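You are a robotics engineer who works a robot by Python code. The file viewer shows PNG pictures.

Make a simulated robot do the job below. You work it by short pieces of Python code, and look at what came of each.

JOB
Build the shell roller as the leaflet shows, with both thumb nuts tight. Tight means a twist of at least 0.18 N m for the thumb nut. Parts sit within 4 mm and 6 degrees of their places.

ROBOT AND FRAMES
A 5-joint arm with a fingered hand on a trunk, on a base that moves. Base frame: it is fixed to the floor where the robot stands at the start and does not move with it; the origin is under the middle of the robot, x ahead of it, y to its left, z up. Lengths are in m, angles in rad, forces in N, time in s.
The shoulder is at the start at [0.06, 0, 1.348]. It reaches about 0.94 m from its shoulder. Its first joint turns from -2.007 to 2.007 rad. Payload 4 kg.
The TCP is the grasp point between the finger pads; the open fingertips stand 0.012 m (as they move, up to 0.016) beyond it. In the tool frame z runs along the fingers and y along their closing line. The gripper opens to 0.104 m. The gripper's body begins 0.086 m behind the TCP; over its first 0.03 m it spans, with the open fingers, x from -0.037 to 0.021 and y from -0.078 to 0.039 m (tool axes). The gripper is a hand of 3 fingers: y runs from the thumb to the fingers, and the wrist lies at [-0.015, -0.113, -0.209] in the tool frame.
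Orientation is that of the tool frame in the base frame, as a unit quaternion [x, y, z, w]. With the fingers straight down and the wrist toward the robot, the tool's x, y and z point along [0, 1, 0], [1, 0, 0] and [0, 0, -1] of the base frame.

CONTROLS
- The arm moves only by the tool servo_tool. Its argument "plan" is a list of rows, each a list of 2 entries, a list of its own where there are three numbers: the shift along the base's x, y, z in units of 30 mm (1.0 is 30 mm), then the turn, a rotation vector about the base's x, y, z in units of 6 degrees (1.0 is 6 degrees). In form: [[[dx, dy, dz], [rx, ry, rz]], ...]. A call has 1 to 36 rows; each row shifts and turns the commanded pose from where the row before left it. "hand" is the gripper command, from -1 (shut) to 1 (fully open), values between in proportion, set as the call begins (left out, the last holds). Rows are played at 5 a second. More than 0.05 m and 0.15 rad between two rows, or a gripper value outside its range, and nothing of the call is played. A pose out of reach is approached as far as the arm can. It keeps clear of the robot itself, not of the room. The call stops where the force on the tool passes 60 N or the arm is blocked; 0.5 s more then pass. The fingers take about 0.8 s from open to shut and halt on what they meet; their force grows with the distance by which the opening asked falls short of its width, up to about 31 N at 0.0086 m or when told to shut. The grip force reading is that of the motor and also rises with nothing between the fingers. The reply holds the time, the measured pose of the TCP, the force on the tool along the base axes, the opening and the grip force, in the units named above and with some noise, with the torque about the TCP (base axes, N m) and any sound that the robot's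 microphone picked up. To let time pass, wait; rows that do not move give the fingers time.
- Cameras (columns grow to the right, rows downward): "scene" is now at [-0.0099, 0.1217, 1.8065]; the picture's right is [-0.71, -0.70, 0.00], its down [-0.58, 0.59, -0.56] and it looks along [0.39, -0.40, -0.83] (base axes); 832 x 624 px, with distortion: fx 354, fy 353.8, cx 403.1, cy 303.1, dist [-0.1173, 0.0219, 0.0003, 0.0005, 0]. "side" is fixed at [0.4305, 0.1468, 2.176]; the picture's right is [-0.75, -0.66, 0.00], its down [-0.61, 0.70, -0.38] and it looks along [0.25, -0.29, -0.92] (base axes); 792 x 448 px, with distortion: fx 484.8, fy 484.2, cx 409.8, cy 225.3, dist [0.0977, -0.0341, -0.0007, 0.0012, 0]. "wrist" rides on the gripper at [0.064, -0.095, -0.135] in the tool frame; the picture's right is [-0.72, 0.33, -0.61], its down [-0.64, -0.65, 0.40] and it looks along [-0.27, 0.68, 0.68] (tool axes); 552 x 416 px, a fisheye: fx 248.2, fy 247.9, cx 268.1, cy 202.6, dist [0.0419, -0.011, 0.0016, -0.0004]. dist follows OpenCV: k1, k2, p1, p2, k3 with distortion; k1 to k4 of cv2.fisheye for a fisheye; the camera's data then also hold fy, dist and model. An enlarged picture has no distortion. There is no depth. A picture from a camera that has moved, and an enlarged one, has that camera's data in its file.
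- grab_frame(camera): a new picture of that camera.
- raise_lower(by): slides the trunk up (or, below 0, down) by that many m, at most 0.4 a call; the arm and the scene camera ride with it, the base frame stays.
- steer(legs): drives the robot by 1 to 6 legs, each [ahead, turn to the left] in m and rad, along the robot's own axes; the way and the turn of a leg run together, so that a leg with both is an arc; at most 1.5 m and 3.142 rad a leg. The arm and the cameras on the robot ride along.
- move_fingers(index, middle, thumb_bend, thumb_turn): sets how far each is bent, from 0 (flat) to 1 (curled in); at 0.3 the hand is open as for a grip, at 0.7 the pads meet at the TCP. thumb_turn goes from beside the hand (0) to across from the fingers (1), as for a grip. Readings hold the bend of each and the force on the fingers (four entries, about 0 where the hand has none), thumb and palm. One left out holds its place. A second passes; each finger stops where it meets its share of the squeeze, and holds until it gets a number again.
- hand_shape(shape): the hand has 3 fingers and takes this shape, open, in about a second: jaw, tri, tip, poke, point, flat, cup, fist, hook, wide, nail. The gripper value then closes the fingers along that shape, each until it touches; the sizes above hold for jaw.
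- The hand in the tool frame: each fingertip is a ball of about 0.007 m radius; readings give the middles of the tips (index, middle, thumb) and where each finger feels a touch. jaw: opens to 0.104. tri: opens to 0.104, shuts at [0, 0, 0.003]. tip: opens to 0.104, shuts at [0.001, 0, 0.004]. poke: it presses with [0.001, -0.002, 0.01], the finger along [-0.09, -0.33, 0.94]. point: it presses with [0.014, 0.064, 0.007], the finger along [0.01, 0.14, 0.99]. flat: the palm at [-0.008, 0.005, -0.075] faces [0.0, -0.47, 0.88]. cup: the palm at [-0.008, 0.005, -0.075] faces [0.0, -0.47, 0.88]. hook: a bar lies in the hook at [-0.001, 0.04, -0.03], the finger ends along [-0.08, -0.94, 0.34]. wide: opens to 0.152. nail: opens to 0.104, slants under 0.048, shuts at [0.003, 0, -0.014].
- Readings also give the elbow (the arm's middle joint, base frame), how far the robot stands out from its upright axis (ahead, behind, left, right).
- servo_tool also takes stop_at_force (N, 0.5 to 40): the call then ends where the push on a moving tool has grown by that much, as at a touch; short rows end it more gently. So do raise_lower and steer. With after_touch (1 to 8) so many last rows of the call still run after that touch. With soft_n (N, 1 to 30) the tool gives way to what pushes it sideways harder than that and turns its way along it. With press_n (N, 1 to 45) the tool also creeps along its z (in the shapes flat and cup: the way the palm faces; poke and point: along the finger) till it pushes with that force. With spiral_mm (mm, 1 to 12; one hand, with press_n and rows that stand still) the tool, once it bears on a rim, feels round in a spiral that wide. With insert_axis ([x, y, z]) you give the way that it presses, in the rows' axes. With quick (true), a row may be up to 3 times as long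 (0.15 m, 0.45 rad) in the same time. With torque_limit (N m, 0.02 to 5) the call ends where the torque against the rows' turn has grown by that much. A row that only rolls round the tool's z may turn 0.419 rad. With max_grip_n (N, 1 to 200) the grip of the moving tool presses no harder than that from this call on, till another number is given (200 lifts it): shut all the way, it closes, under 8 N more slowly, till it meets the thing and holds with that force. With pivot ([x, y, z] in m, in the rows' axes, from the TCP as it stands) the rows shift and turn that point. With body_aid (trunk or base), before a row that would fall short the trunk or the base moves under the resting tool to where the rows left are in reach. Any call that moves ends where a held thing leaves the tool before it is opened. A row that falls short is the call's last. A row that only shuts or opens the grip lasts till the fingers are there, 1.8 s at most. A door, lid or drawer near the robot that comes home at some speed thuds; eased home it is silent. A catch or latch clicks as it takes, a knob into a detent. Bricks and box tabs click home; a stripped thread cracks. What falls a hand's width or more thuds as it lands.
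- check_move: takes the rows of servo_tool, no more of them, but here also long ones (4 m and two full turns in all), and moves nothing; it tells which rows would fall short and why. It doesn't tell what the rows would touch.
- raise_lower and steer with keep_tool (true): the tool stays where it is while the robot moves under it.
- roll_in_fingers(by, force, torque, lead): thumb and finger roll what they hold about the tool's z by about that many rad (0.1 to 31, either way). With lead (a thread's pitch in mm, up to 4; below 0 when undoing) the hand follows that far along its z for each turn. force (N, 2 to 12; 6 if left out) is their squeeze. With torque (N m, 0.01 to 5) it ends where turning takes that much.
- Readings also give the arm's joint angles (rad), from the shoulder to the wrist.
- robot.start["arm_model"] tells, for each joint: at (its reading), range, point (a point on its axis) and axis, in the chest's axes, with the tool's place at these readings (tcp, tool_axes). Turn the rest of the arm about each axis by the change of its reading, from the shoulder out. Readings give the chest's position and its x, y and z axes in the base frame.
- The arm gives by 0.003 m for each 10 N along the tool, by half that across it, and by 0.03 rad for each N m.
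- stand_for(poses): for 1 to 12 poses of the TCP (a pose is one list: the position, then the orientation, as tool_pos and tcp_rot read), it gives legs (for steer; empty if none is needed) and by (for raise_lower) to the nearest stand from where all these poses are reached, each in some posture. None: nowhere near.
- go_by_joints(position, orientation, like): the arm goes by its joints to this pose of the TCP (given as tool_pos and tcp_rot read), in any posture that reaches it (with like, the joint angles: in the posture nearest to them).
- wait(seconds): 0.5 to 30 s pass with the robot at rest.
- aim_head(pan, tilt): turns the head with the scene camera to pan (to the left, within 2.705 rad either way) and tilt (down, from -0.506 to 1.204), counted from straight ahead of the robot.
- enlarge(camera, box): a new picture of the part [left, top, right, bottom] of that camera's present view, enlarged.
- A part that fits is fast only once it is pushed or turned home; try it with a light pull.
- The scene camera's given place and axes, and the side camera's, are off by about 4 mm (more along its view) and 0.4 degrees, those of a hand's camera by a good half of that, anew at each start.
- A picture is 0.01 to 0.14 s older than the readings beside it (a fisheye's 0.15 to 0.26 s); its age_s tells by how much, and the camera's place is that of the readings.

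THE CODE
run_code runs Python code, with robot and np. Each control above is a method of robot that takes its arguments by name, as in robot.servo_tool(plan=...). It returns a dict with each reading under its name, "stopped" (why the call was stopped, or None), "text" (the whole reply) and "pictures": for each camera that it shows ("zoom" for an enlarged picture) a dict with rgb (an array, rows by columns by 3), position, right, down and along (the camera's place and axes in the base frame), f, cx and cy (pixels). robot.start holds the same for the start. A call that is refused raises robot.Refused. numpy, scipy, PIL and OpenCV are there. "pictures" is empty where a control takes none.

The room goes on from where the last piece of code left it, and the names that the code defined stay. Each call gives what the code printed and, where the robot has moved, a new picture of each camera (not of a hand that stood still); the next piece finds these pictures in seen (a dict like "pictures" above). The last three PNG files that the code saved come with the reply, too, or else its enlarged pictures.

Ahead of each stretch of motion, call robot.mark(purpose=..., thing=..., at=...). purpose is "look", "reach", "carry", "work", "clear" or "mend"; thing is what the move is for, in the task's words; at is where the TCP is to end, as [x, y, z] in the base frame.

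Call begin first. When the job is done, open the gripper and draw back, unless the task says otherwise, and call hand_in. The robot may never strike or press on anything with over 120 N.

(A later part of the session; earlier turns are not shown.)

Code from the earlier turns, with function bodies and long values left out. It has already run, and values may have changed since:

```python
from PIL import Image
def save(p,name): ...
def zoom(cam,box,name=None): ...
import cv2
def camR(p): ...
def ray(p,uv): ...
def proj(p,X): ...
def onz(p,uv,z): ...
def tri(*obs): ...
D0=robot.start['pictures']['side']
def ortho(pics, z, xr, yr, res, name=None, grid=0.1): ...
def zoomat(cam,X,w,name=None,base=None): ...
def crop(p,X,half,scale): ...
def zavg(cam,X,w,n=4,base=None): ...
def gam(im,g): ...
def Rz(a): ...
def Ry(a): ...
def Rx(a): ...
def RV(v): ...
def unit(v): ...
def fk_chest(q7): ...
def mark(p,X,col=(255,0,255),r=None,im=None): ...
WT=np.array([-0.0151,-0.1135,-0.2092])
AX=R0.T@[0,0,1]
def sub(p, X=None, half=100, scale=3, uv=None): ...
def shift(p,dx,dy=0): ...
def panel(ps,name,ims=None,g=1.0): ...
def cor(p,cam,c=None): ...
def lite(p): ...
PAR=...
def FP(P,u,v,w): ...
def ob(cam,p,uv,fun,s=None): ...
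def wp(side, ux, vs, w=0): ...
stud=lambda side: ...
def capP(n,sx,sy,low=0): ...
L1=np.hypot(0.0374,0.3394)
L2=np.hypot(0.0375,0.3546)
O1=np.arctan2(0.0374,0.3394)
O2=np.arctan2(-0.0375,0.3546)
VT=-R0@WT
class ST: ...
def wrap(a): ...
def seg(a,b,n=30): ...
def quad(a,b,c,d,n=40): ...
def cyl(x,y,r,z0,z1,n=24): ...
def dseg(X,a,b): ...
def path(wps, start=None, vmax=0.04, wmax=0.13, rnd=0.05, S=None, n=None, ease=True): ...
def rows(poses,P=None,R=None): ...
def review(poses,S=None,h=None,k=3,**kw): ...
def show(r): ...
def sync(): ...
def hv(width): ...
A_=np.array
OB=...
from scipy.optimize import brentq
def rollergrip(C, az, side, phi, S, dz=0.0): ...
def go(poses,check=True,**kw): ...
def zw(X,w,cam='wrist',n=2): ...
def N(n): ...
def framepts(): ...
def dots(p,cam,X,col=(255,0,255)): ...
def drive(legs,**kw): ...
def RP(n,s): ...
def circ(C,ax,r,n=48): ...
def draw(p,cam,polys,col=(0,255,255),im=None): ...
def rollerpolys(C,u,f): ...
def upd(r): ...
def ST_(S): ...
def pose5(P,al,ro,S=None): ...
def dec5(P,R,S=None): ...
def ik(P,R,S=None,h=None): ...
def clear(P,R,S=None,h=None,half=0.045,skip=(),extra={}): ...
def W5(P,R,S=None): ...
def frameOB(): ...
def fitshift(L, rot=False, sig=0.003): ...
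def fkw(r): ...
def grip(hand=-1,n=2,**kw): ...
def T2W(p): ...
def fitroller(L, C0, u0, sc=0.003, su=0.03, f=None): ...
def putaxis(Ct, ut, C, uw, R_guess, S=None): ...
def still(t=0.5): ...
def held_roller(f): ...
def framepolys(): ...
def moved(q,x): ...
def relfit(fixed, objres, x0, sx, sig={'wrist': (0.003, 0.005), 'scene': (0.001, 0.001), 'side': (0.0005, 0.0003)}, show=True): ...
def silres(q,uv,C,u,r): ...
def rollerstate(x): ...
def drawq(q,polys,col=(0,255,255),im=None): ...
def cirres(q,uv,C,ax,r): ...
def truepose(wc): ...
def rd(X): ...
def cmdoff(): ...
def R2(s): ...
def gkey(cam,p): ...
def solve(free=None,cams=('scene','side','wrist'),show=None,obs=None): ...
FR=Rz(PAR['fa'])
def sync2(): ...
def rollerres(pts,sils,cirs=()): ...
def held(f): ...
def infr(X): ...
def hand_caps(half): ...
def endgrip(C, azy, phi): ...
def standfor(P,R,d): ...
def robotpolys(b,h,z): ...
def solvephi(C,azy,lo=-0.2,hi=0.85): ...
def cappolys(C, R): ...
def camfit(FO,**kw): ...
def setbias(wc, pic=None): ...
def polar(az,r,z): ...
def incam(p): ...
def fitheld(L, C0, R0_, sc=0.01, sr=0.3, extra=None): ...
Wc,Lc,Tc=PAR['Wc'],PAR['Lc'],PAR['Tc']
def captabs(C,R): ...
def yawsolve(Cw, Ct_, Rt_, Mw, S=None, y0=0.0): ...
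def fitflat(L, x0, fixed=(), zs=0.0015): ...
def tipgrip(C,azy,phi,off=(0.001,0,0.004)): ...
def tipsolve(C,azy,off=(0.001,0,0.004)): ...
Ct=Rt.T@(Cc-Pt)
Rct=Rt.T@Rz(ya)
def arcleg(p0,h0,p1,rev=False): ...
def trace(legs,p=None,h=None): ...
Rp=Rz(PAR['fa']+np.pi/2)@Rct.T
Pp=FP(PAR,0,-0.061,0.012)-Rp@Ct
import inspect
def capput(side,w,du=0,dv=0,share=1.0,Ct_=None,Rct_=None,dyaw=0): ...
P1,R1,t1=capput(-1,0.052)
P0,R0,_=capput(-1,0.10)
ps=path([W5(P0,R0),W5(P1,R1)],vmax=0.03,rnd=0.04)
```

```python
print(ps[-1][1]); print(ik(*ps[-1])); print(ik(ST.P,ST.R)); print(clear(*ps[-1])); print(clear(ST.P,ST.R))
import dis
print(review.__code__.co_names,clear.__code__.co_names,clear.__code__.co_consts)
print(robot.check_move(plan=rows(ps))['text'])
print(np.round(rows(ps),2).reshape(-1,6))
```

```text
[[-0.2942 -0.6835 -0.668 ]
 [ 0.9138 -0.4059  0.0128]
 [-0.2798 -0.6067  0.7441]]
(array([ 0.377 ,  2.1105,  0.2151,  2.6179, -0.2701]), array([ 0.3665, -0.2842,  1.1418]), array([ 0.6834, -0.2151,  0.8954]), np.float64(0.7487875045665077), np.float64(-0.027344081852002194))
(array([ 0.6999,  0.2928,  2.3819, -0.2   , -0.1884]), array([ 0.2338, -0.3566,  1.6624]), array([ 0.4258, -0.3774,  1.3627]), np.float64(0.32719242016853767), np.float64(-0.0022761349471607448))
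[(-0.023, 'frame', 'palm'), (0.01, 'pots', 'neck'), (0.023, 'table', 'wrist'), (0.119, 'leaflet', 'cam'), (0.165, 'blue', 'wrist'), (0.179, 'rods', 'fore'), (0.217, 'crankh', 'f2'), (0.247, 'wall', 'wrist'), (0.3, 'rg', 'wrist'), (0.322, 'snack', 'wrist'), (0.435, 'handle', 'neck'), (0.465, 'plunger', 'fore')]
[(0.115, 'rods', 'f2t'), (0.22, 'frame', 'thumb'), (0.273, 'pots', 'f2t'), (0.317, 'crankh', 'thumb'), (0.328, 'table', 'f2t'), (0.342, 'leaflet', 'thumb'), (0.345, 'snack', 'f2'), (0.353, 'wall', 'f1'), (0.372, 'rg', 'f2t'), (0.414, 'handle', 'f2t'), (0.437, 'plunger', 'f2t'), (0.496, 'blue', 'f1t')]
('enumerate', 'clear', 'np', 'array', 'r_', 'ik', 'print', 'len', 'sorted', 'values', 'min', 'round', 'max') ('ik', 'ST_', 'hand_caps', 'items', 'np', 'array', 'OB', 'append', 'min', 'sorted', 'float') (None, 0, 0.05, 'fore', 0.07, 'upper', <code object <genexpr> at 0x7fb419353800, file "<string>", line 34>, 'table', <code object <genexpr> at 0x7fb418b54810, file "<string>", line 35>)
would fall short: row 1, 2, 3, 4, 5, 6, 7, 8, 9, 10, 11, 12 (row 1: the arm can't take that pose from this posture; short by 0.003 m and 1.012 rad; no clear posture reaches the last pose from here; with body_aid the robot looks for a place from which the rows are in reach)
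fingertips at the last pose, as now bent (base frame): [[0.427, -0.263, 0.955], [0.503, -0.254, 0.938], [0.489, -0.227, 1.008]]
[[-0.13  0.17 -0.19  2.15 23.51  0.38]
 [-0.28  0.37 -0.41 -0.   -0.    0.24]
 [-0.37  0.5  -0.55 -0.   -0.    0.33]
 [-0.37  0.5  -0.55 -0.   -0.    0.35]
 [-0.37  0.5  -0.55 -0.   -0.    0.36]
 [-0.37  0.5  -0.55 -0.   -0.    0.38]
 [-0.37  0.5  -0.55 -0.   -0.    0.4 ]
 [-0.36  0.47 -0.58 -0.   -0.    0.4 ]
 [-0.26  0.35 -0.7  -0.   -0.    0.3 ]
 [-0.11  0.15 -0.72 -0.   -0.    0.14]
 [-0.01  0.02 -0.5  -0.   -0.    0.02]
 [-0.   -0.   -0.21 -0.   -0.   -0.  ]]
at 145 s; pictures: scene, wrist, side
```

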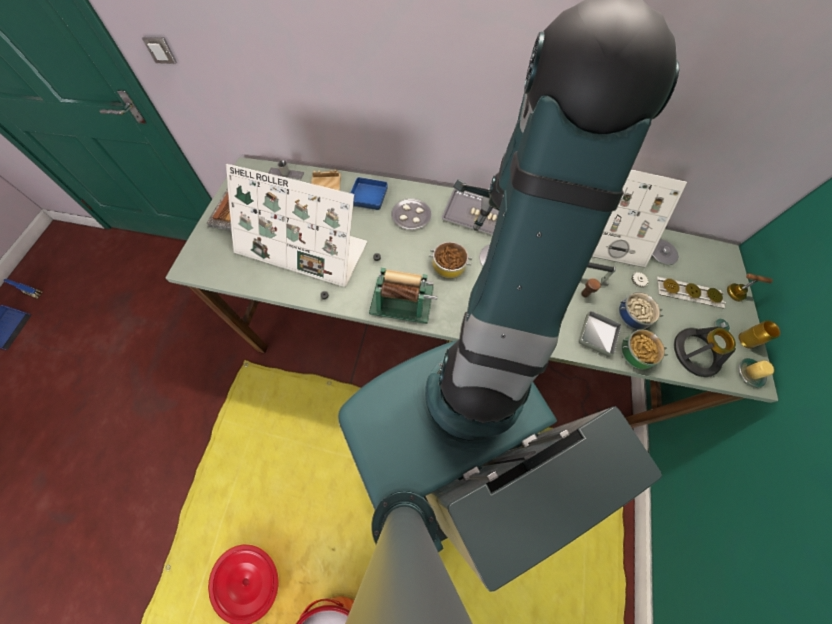

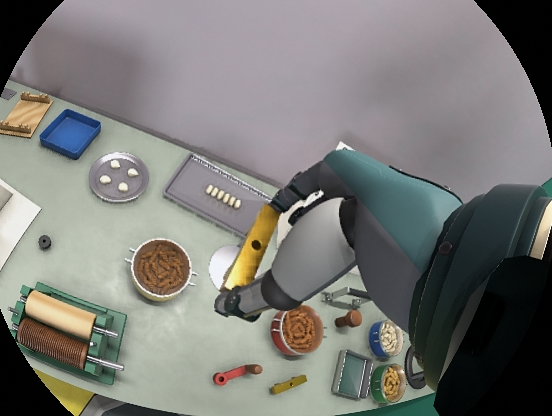

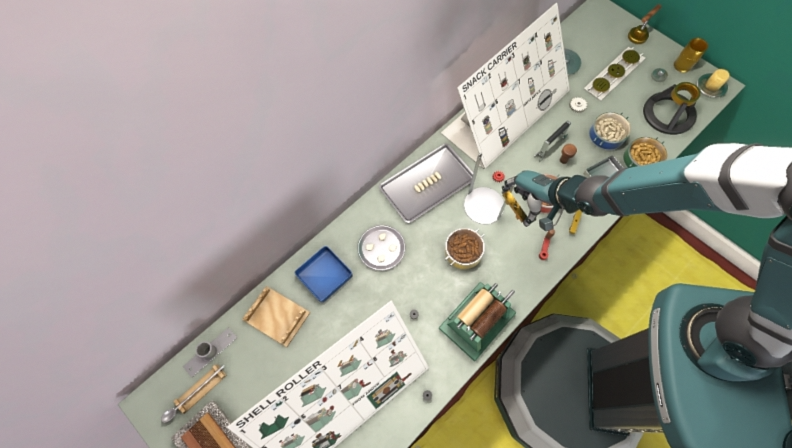

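```python
import types
def gnames(co):
    s={i.argval for i in dis.get_instructions(co) if i.opname in('LOAD_GLOBAL','LOAD_NAME')}
    for c in co.co_consts:
        if isinstance(c,types.CodeType): s|=gnames(c)
    return s
use={}
for k,v in list(globals().items()):
    if isinstance(v,types.FunctionType) and v.__globals__ is globals():
        for n_ in gnames(v.__code__):
            if n_ in globals() and not callable(globals()[n_]) and not isinstance(globals()[n_],types.ModuleType): use.setdefault(n_,[]).append(k)
for k,v in use.items(): print(k,v[:6])
dis.dis(pose5)
```

```text
robot ['zoom', 'zoomat', 'show', 'go', 'zw', 'drive']
D0 ['zoomat']
AM ['fk_chest']
TA ['fk_chest']
CAL ['cor', 'solve']
OBS ['ob', 'solve']
PAR ['ob', 'solve', 'N', 'framepts', 'frameOB', 'framepolys']
GRP ['solve']
SIG ['solve']
PRI ['solve']
GS ['solve']
VT ['pose5']
R0 ['pose5', 'dec5']
AX ['dec5', 'hand_caps', 'standfor']
WT ['dec5', 'ik', 'hand_caps', 'standfor']
L2 ['ik']
L1 ['ik']
O2 ['ik']
O1 ['ik']
ZT ['clear']
OB ['clear', 'frameOB']
HB ['rollerpolys']
RB ['rollerpolys', 'rollerres']
MR ['T2W']
MP ['T2W', 'truepose', 'setbias']
Ct ['held_roller', 'held', 'capput']
ut ['held_roller', 'held']
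FR ['rollerstate', 'infr']
Rct ['capput']
  9           RESUME                   0

 10           LOAD_GLOBAL              1 (ST_ + NULL)
              LOAD_FAST                3 (S)
              CALL                     1
              UNPACK_SEQUENCE          2
              STORE_FAST_STORE_FAST   52 (S, T)

 11           LOAD_GLOBAL              3 (Ry + NULL)
              LOAD_FAST                1 (al)
              CALL                     1
              LOAD_GLOBAL              5 (Rz + NULL)
              LOAD_FAST                2 (ro)
              CALL                     1
              BINARY_OP                4 (@)
              STORE_FAST_LOAD_FAST    85 (M, M)
              LOAD_GLOBAL              6 (VT)
              BINARY_OP                4 (@)
              STORE_FAST_LOAD_FAST   100 (v, T)
              LOAD_ATTR                8 (T)
              LOAD_GLOBAL             10 (np)
              LOAD_ATTR               13 (array + NULL|self)
              LOAD_FAST                0 (P)
              CALL                     1
              LOAD_FAST                3 (S)
              BINARY_OP               10 (-)
              BINARY_OP                4 (@)
              STORE_FAST               7 (d)

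 12           LOAD_GLOBAL             10 (np)
              LOAD_ATTR               15 (arctan2 + NULL|self)
              LOAD_FAST                7 (d)
              LOAD_CONST               1 (1)
              BINARY_SUBSCR
              LOAD_FAST                7 (d)
              LOAD_CONST               2 (0)
              BINARY_SUBSCR
              CALL                     2
              LOAD_GLOBAL             10 (np)
              LOAD_ATTR               17 (arcsin + NULL|self)
              LOAD_FAST                6 (v)
              LOAD_CONST               1 (1)
              BINARY_SUBSCR
              LOAD_GLOBAL             10 (np)
              LOAD_ATTR               19 (hypot + NULL|self)
              LOAD_FAST                7 (d)
              LOAD_CONST               2 (0)
              BINARY_SUBSCR
              LOAD_FAST                7 (d)
              LOAD_CONST               1 (1)
              BINARY_SUBSCR
              CALL                     2
              BINARY_OP               11 (/)
              CALL                     1
              BINARY_OP               10 (-)
              STORE_FAST               8 (psi)

 13           LOAD_FAST                4 (T)
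              LOAD_GLOBAL              5 (Rz + NULL)
              LOAD_FAST                8 (psi)
              CALL                     1
              BINARY_OP                4 (@)
              LOAD_FAST                5 (M)
              BINARY_OP                4 (@)
              LOAD_GLOBAL             20 (R0)
              BINARY_OP                4 (@)
              RETURN_VALUE
at 145 s; pictures: none, as the robot has not moved
```

```python
Rdown=np.c_[[0,1,0],[1,0,0],[0,0,-1.]]
R0=Ry(-(np.pi-np.arctan2(AX[1],AX[2])))@Rdown
print(VT,R0@(-WT),R0@AX); print(dec5(ST.P,ST.R),dec5(Pp,Rp)); print('D0',D0,'L1',L1,'L2',L2,'O1',O1,'O2',O2)
PROT={k:globals()[k] for k in ['D0','AM','TA','VT','R0','AX','WT','L1','L2','O1','O2','ZT','HB','RB','MR','MP','FR']}
def guard():
    for k,v in PROT.items():
        if globals()[k] is not v: print('RESTORED',k); globals()[k]=v
Pa,Ra,ta=capput(-1,0.052); Pb,Rb,_=capput(-1,0.10); print(np.degrees(ta))
ps=path([W5(Pb,Rb),W5(Pa,Ra)],vmax=0.03,rnd=0.04)
print(ps[-1][1]-Ra); review(ps); print(robot.check_move(plan=rows(ps))['text'])
```

```text
[0.0353 0.0151 0.2354] [0.0353 0.0151 0.2354] [0. 0. 1.]
(np.float64(-0.10819570943046591), np.float64(2.4746643436381937), np.float64(0.30775588562320283), np.float64(-0.0022761349471607448)) (np.float64(0.1872327903544031), np.float64(2.4685118481237254), np.float64(0.2915582784407162), np.float64(0.017270084897301596))
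D0 {'position': array([0.4305, 0.1468, 2.176 ]), 'right': array([-0.7529, -0.6581,  0.    ]), 'down': array([-0.6076,  0.6952, -0.3841]), 'along': array([ 0.2528, -0.2892, -0.9233]), 'f': 484.8, 'cx': 409.8, 'cy': 225.3, 'fy': 484.2, 'dist': array([ 0.0977, -0.0341, -0.0007,  0.0012,  0.    ]), 'model': 'radial', 'age_s': 0.049, 'rgb': array([[[198, 180, 185],
        [197, 180, 186],
        [197, 181, 187],
        ...,
        [ 45, 109,  93],
        [ 44, 108,  92],
        [ 44, 106,  91]],

       [[198, 181, 186],
        [198, 181, 186],
        [199, 183, 188],
        ...,
        [ 46, 109,  92],
        [ 46, 109,  92],
        [ 45, 107,  92]],

       [[195, 179, 183],
        [197, 181, 185],
        [197, 181, 186],
        ...,
        [ 47, 109,  93],
        [ 47, 109,  93],
        [ 46, 107,  91]],

       ...,

       [[173, 162, 167],
        [173, 162, 168],
        [171, 161, 167],
        ...,
        [195, 185,  81],
        [195, 186,  80],
        [196, 187,  81]],

       [[171, 159, 165],
        [172, 161, 167],
        [171, 161, 167],
        ...,
        [194, 184,  79],
        [192, 183,  76],
        [193, 183,  77]],

       [[171, 160, 166],
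        [171, 161, 167],
        [172, 162, 167],
        ...,
        [193, 184,  78],
        [192, 183,  76],
        [194, 185,  78]]], shape=(448, 792, 3), dtype=uint8)} L1 0.34145441862714265 L2 0.35657735486146624 O1 0.10975165867886783 O2 -0.10536134947268601
-0.7957559856702864
[[-0.  0.  0.]
 [ 0.  0. -0.]
 [-0.  0. -0.]]
12 rows; clear [(0.034, 'frame', 'f2t', 11), (0.115, 'rods', 'f2t', 0), (0.117, 'pots', 'f2t', 11)]
 q min [ 0.39  0.31  2.39 -0.88  0.29  0.28] max [ 0.69  0.88  2.54 -0.22  0.31  0.32]
every row is in reach
fingertips at the last pose, as now bent (base frame): [[0.502, -0.246, 0.974], [0.456, -0.265, 1.034], [0.413, -0.243, 0.975]]
at 145 s; pictures: scene, wrist, side
```

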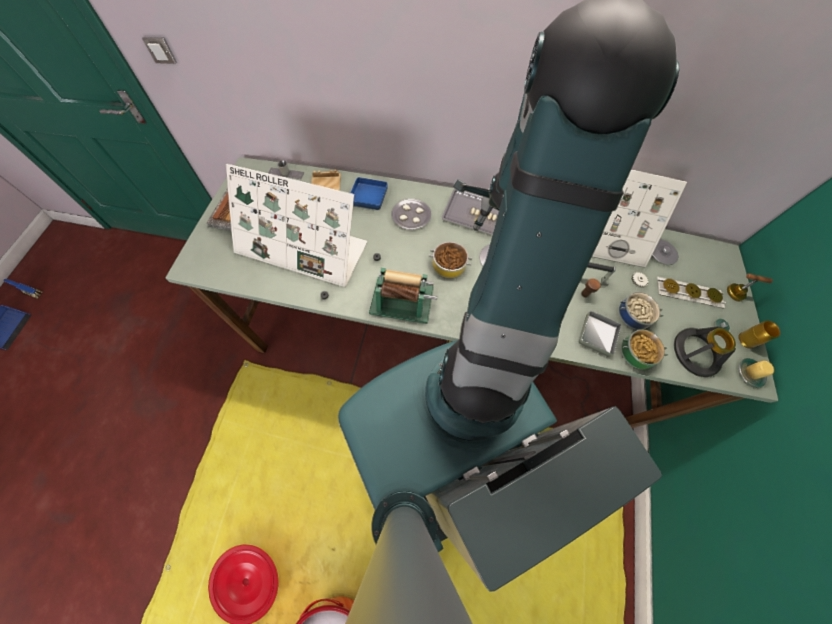

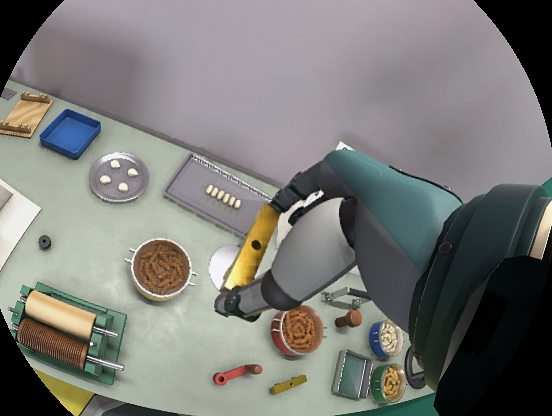

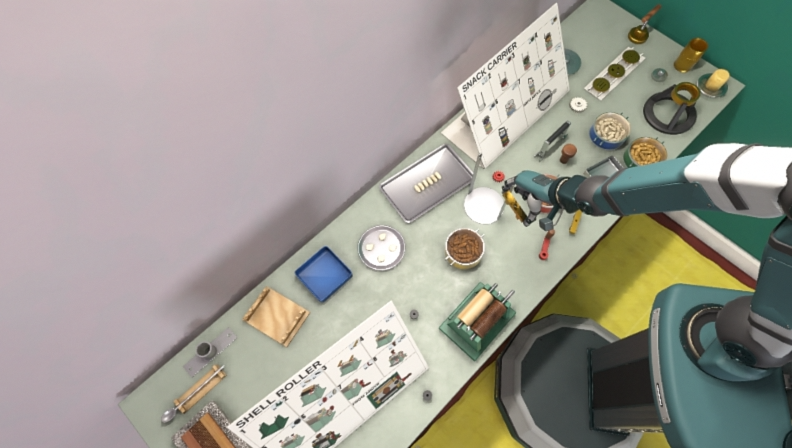

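```python
robot.mark(purpose='carry',thing='first bearing cap',at=capput(-1,0.012)[0].tolist())
r=go(ps+[ps[-1]]*2); still()
Cw=ST.P+ST.R@Ct; print('cap top in frame',infr(Cw))
pw=zw(stud(-1)(PAR),150); psd=zw(stud(-1)(PAR),132,'side'); psc=zw(stud(-1)(PAR),140,'scene')
pol=framepolys()+cappolys(Cw,ST.R@Rct)+captabs(Cw,ST.R@Rct)
Image.fromarray(draw(pw,'wrist',pol)).save('a.png'); Image.fromarray(pw['rgb']).save('b.png'); panel([psd,psc],'c.png',[draw(psd,'side',pol),draw(psc,'scene',pol)]); None
```

```text
t 147.8 stop None P [ 0.4601 -0.2464  0.9774] dP mm [-1.5 -1.7 -0.5] dR deg [-0.14 -0.06  0.04] F [0.8, -0.9, -1.2] T [0.02, 0.0, -0.05] w 0.0754 gf 10.7 ff [9.1, 0.0, 0.1, 0.0, 9.1, 0.1]
{'mean force': [-0.12, -0.3, -1.33], 'touch': [[-0.0002, 0.0401, 0.0044], None, [-0.0007, -0.0399, 0.0024]], "joints allow a turn about the tool's z of": [0.0, 0.0]}
cap top in frame [-0.0014 -0.0629  0.0515]
at 148 s; pictures: scene, wrist, side, a.png, b.png, c.png
```

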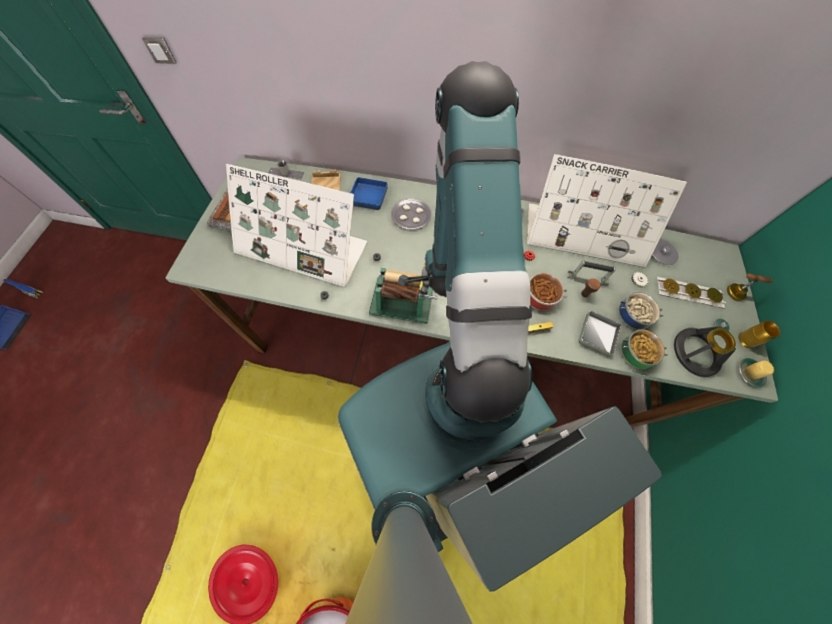

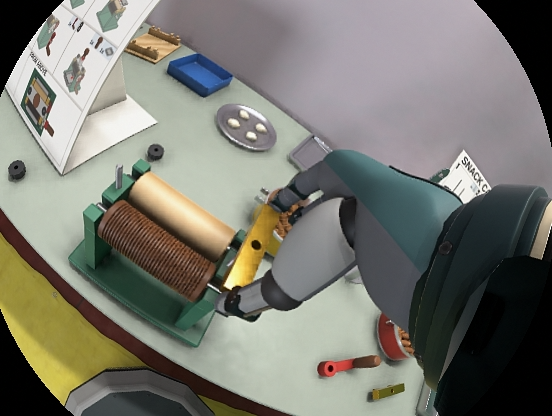

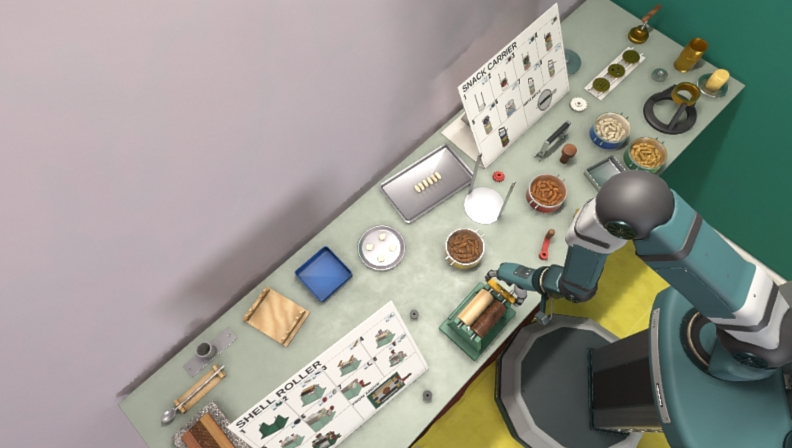

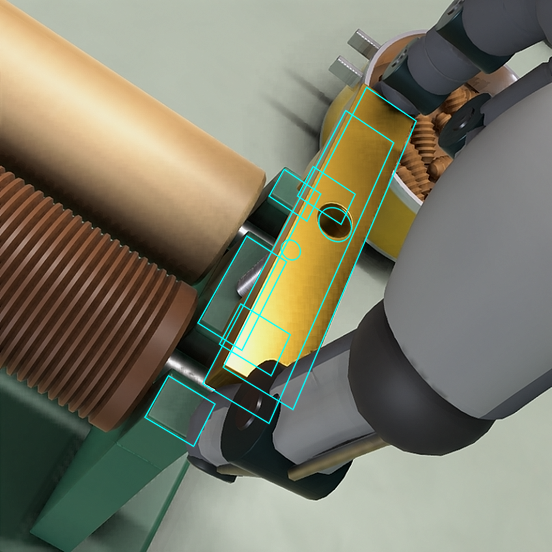

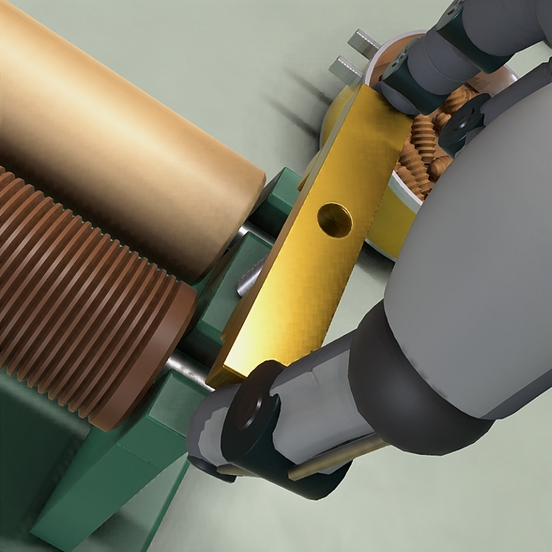

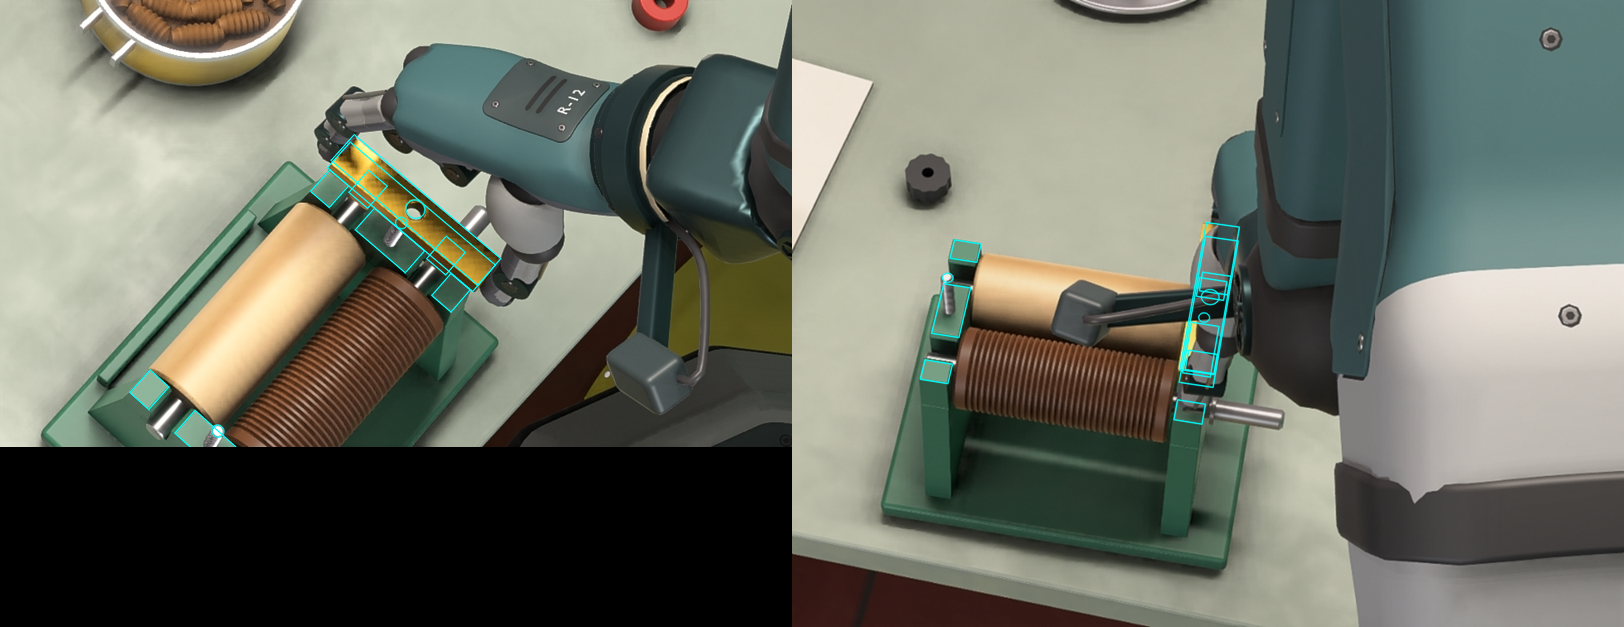

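```python
def up(p,k=2):
    q=dict(p); q['rgb']=cv2.resize(p['rgb'],None,fx=k,fy=k,interpolation=cv2.INTER_CUBIC)
    q['f']=p['f']*k; q['cx']=(p['cx']+0.5)*k-0.5; q['cy']=(p['cy']+0.5)*k-0.5
    if 'fy' in p: q['fy']=p['fy']*k
    return q
def crop(p,l,t,r,b):
    q=dict(p); q['rgb']=p['rgb'][t:b,l:r].copy(); q['cx']=p['cx']-l; q['cy']=p['cy']-t; return q
pw2=up(zw(stud(-1)(PAR)+[0,0,0.005],92,n=3),2); ps2=up(crop(psd,290,110,540,330),4)
pol2=pol+[circ(FP(PAR,0,-PAR['Ys'],0),[0,0,1],0.003)]
Image.fromarray(draw(pw2,'wrist',pol2)).save('a.png'); Image.fromarray(pw2['rgb']).save('b.png'); panel([ps2,ps2],'c.png',[draw(ps2,'side',pol2),ps2['rgb']]); None
```

```text
at 148 s; pictures: a.png, b.png, c.png
```

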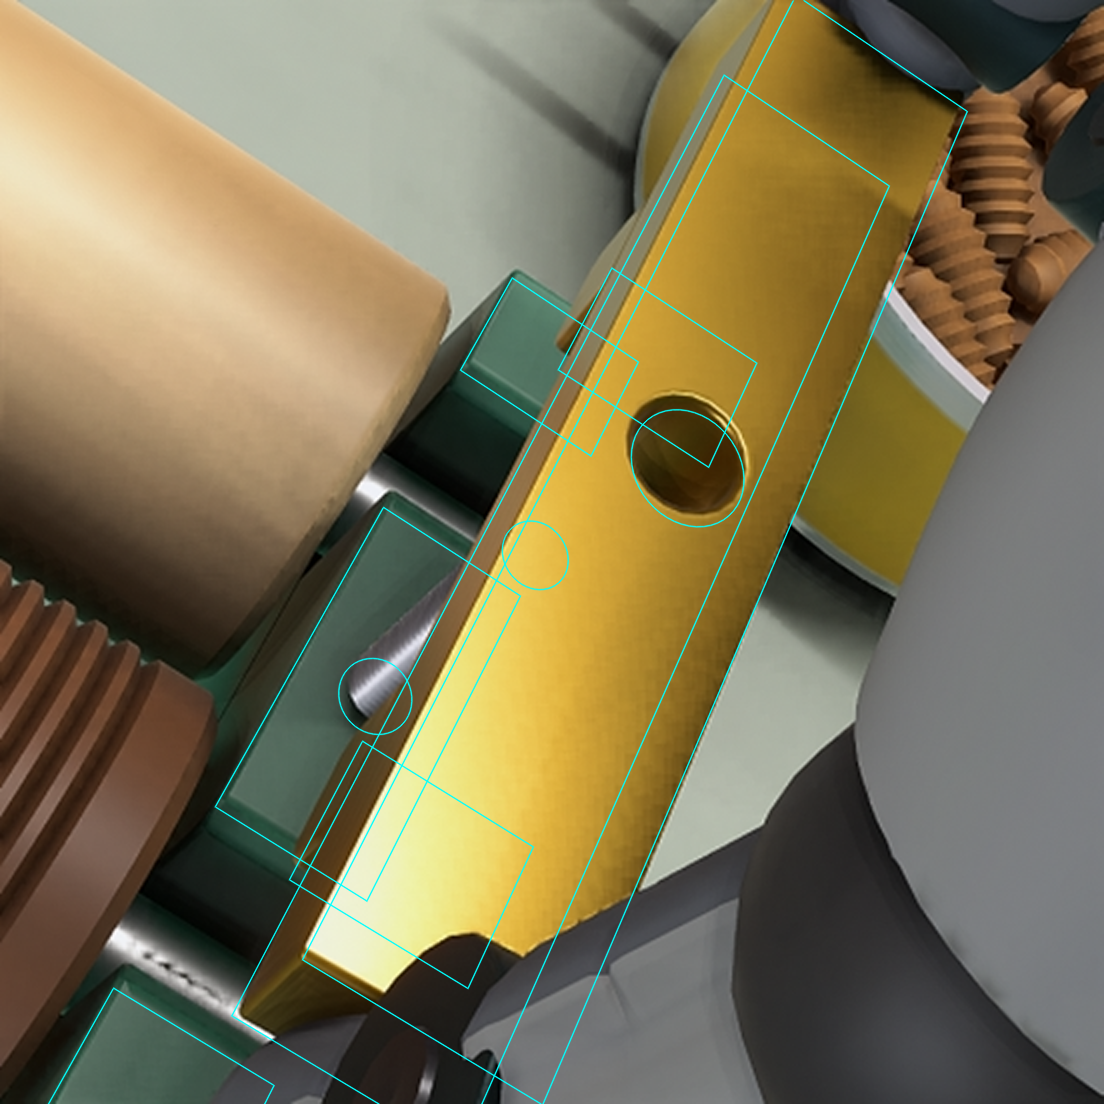

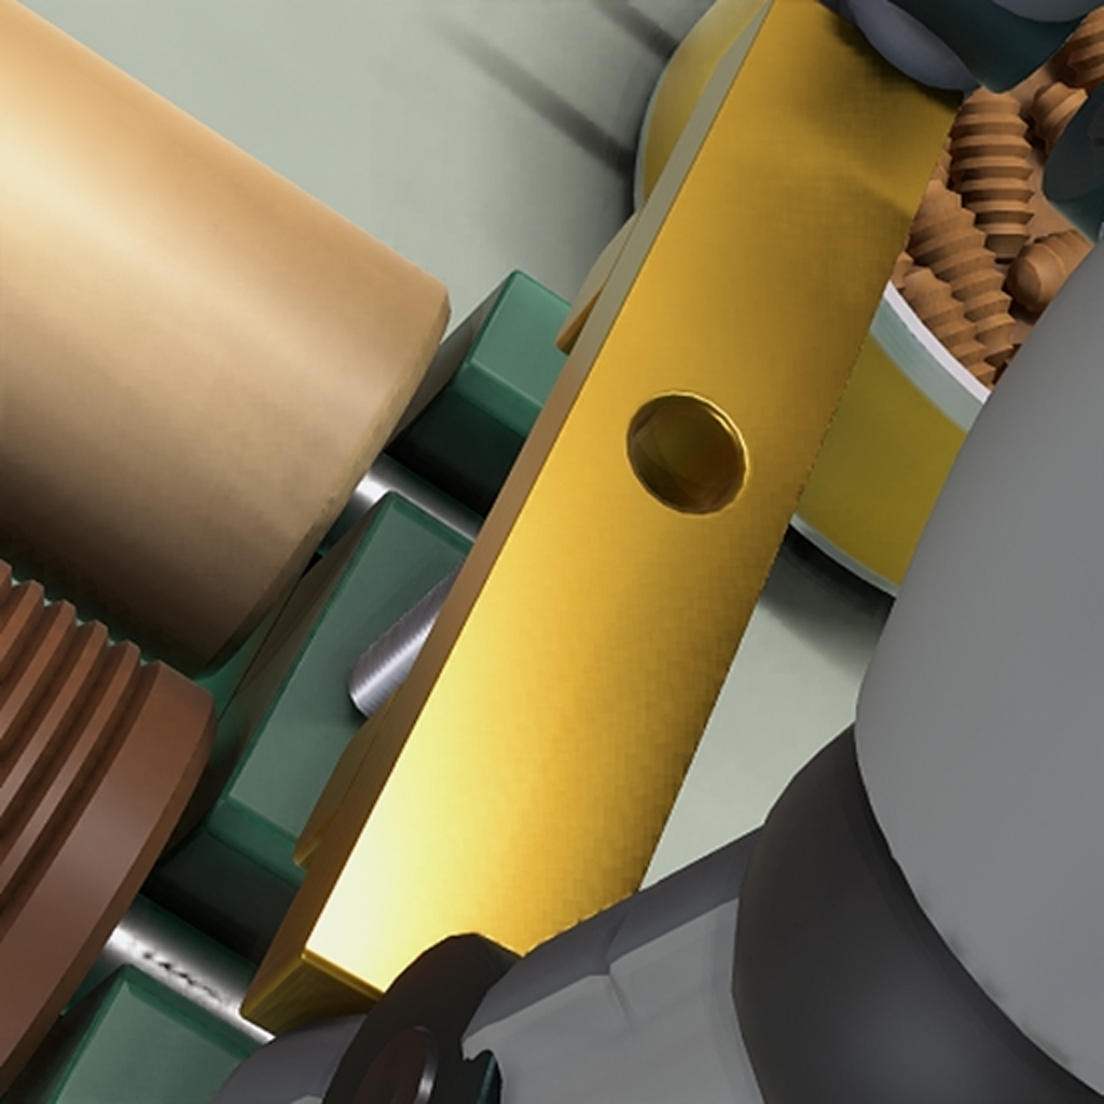

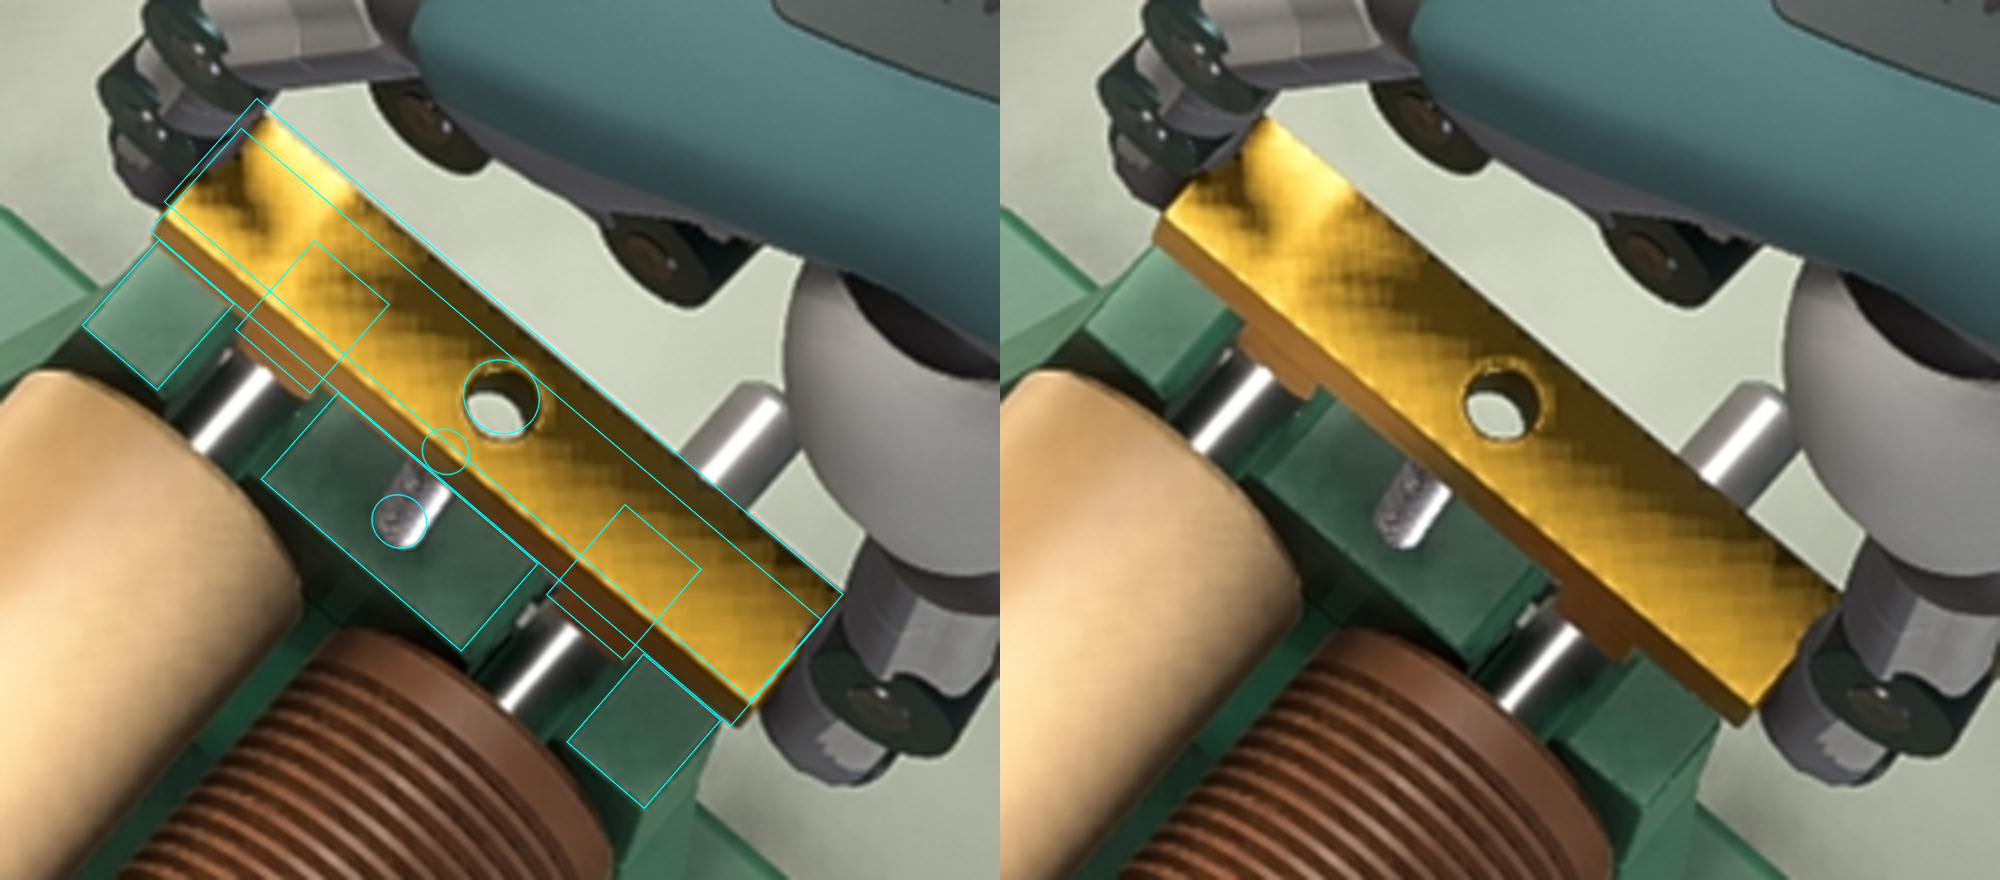

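```python
def capnow(): return infr(ST.P+ST.R@Ct)
def shiftgo(d,n=1,hold=2,**kw):
    P_=ST.cP.copy(); al,ro=W5(ST.cP,ST.cR)[1:]
    ps=[]
    for i in range(1,n+1):
        X=P_+np.array(d)*i/n; ps.append((X,pose5(X,al,ro)))
    return go(ps+[ps[-1]]*hold,**kw)
e=A_([0,-PAR['Ys'],0.045])-capnow()
r=shiftgo(FR@e if np.shape(FR)==(3,3) else Rz(PAR['fa'])@e,1,2); print(capnow(),FR)
```

```text
t 149.2 stop None P [ 0.4613 -0.2439  0.9705] dP mm [-1.8 -1.1 -1. ] dR deg [ 0.04 -0.07 -0.03] F [-0.2, 0.3, -1.5] T [0.02, 0.02, 0.01] w 0.0755 gf 10.8 ff [9.0, 0.0, 0.0, 0.1, 9.0, 0.1]
{'mean force': [-0.16, -0.31, -1.58], 'touch': [[0.0003, 0.0397, 0.0039], None, [-0.0001, -0.0393, 0.0028]], "joints allow a turn about the tool's z of": [0.0, 0.0]}
[-0.0003 -0.0603  0.0446] [[ 0.9993  0.0364  0.    ]
 [-0.0364  0.9993 -0.    ]
 [-0.      0.      1.    ]]
at 149 s; pictures: scene, wrist, side
```

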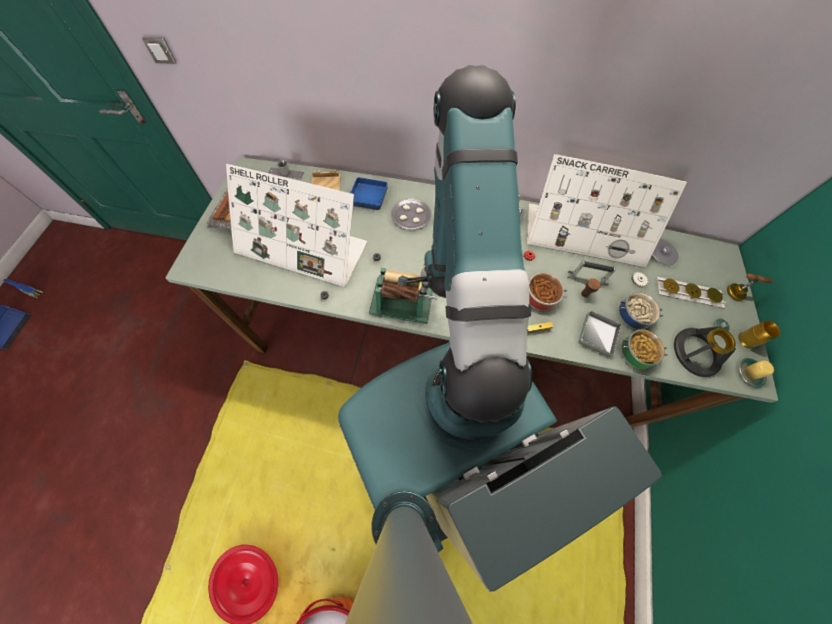

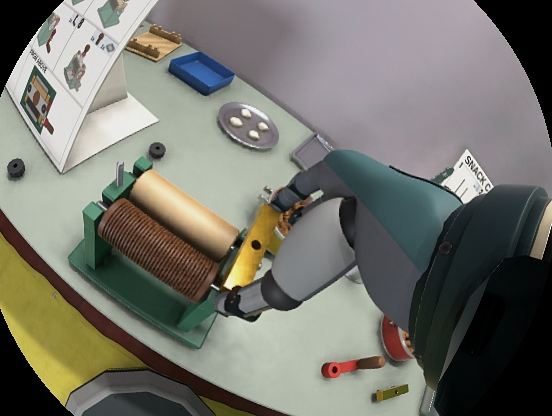

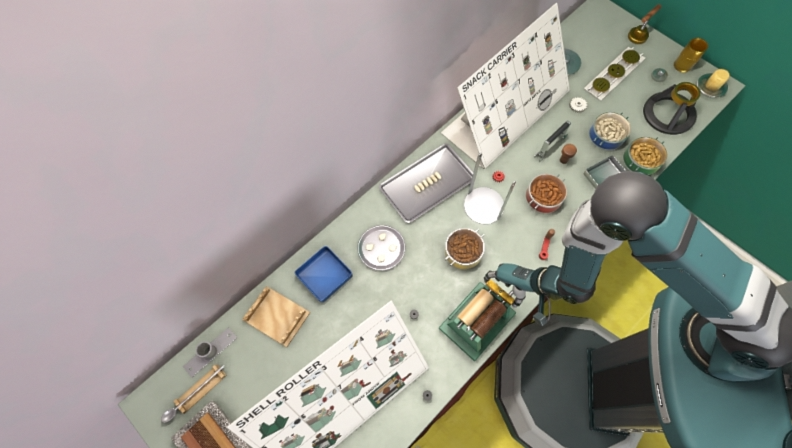

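```python
def line(d,steps):
    P_=ST.cP.copy(); al,ro=W5(ST.cP,ST.cR)[1:]; out=[]
    for X in np.cumsum(np.array(steps,float),axis=0): out.append((P_+X,pose5(P_+X,al,ro)))
    return out
st=[[0.0002,-0.0004,-0.001]]+[[0,0,-0.002]]*3+[[0,0,-0.004]]*5+[[0,0,-0.002]]*3
r=go(line(None,st),stop_at_force=2.5); print(capnow()); still(); print(capnow(),ST.r['wrist_force'])
pw2=up(zw(stud(-1)(PAR)-[0,0,0.015],130,n=2),2)
Cw=ST.P+ST.R@Ct; pol=framepolys()+cappolys(Cw,ST.R@Rct)
Image.fromarray(draw(pw2,'wrist',pol)).save('a.png')
```

```text
t 152.5 stop None P [ 0.4602 -0.2453  0.9381] dP mm [-3.1 -2.1 -0.4] dR deg [-0.04 -0.14 -0.06] F [1.6, 0.1, -0.4] T [0.0, -0.02, -0.04] w 0.0773 gf 11.0 ff [10.1, 0.0, 0.1, 0.0, 8.4, 0.0]
{'touch': [[0.0011, 0.0395, 0.0039], None, [0.0007, -0.0404, 0.0031]], "joints allow a turn about the tool's z of": [0.0, 0.0]}
[-0.0014 -0.0617  0.0122]
[-0.0015 -0.0618  0.0122] [2.0, 0.1, -0.6]
at 153 s; pictures: scene, wrist, side, a.png
```

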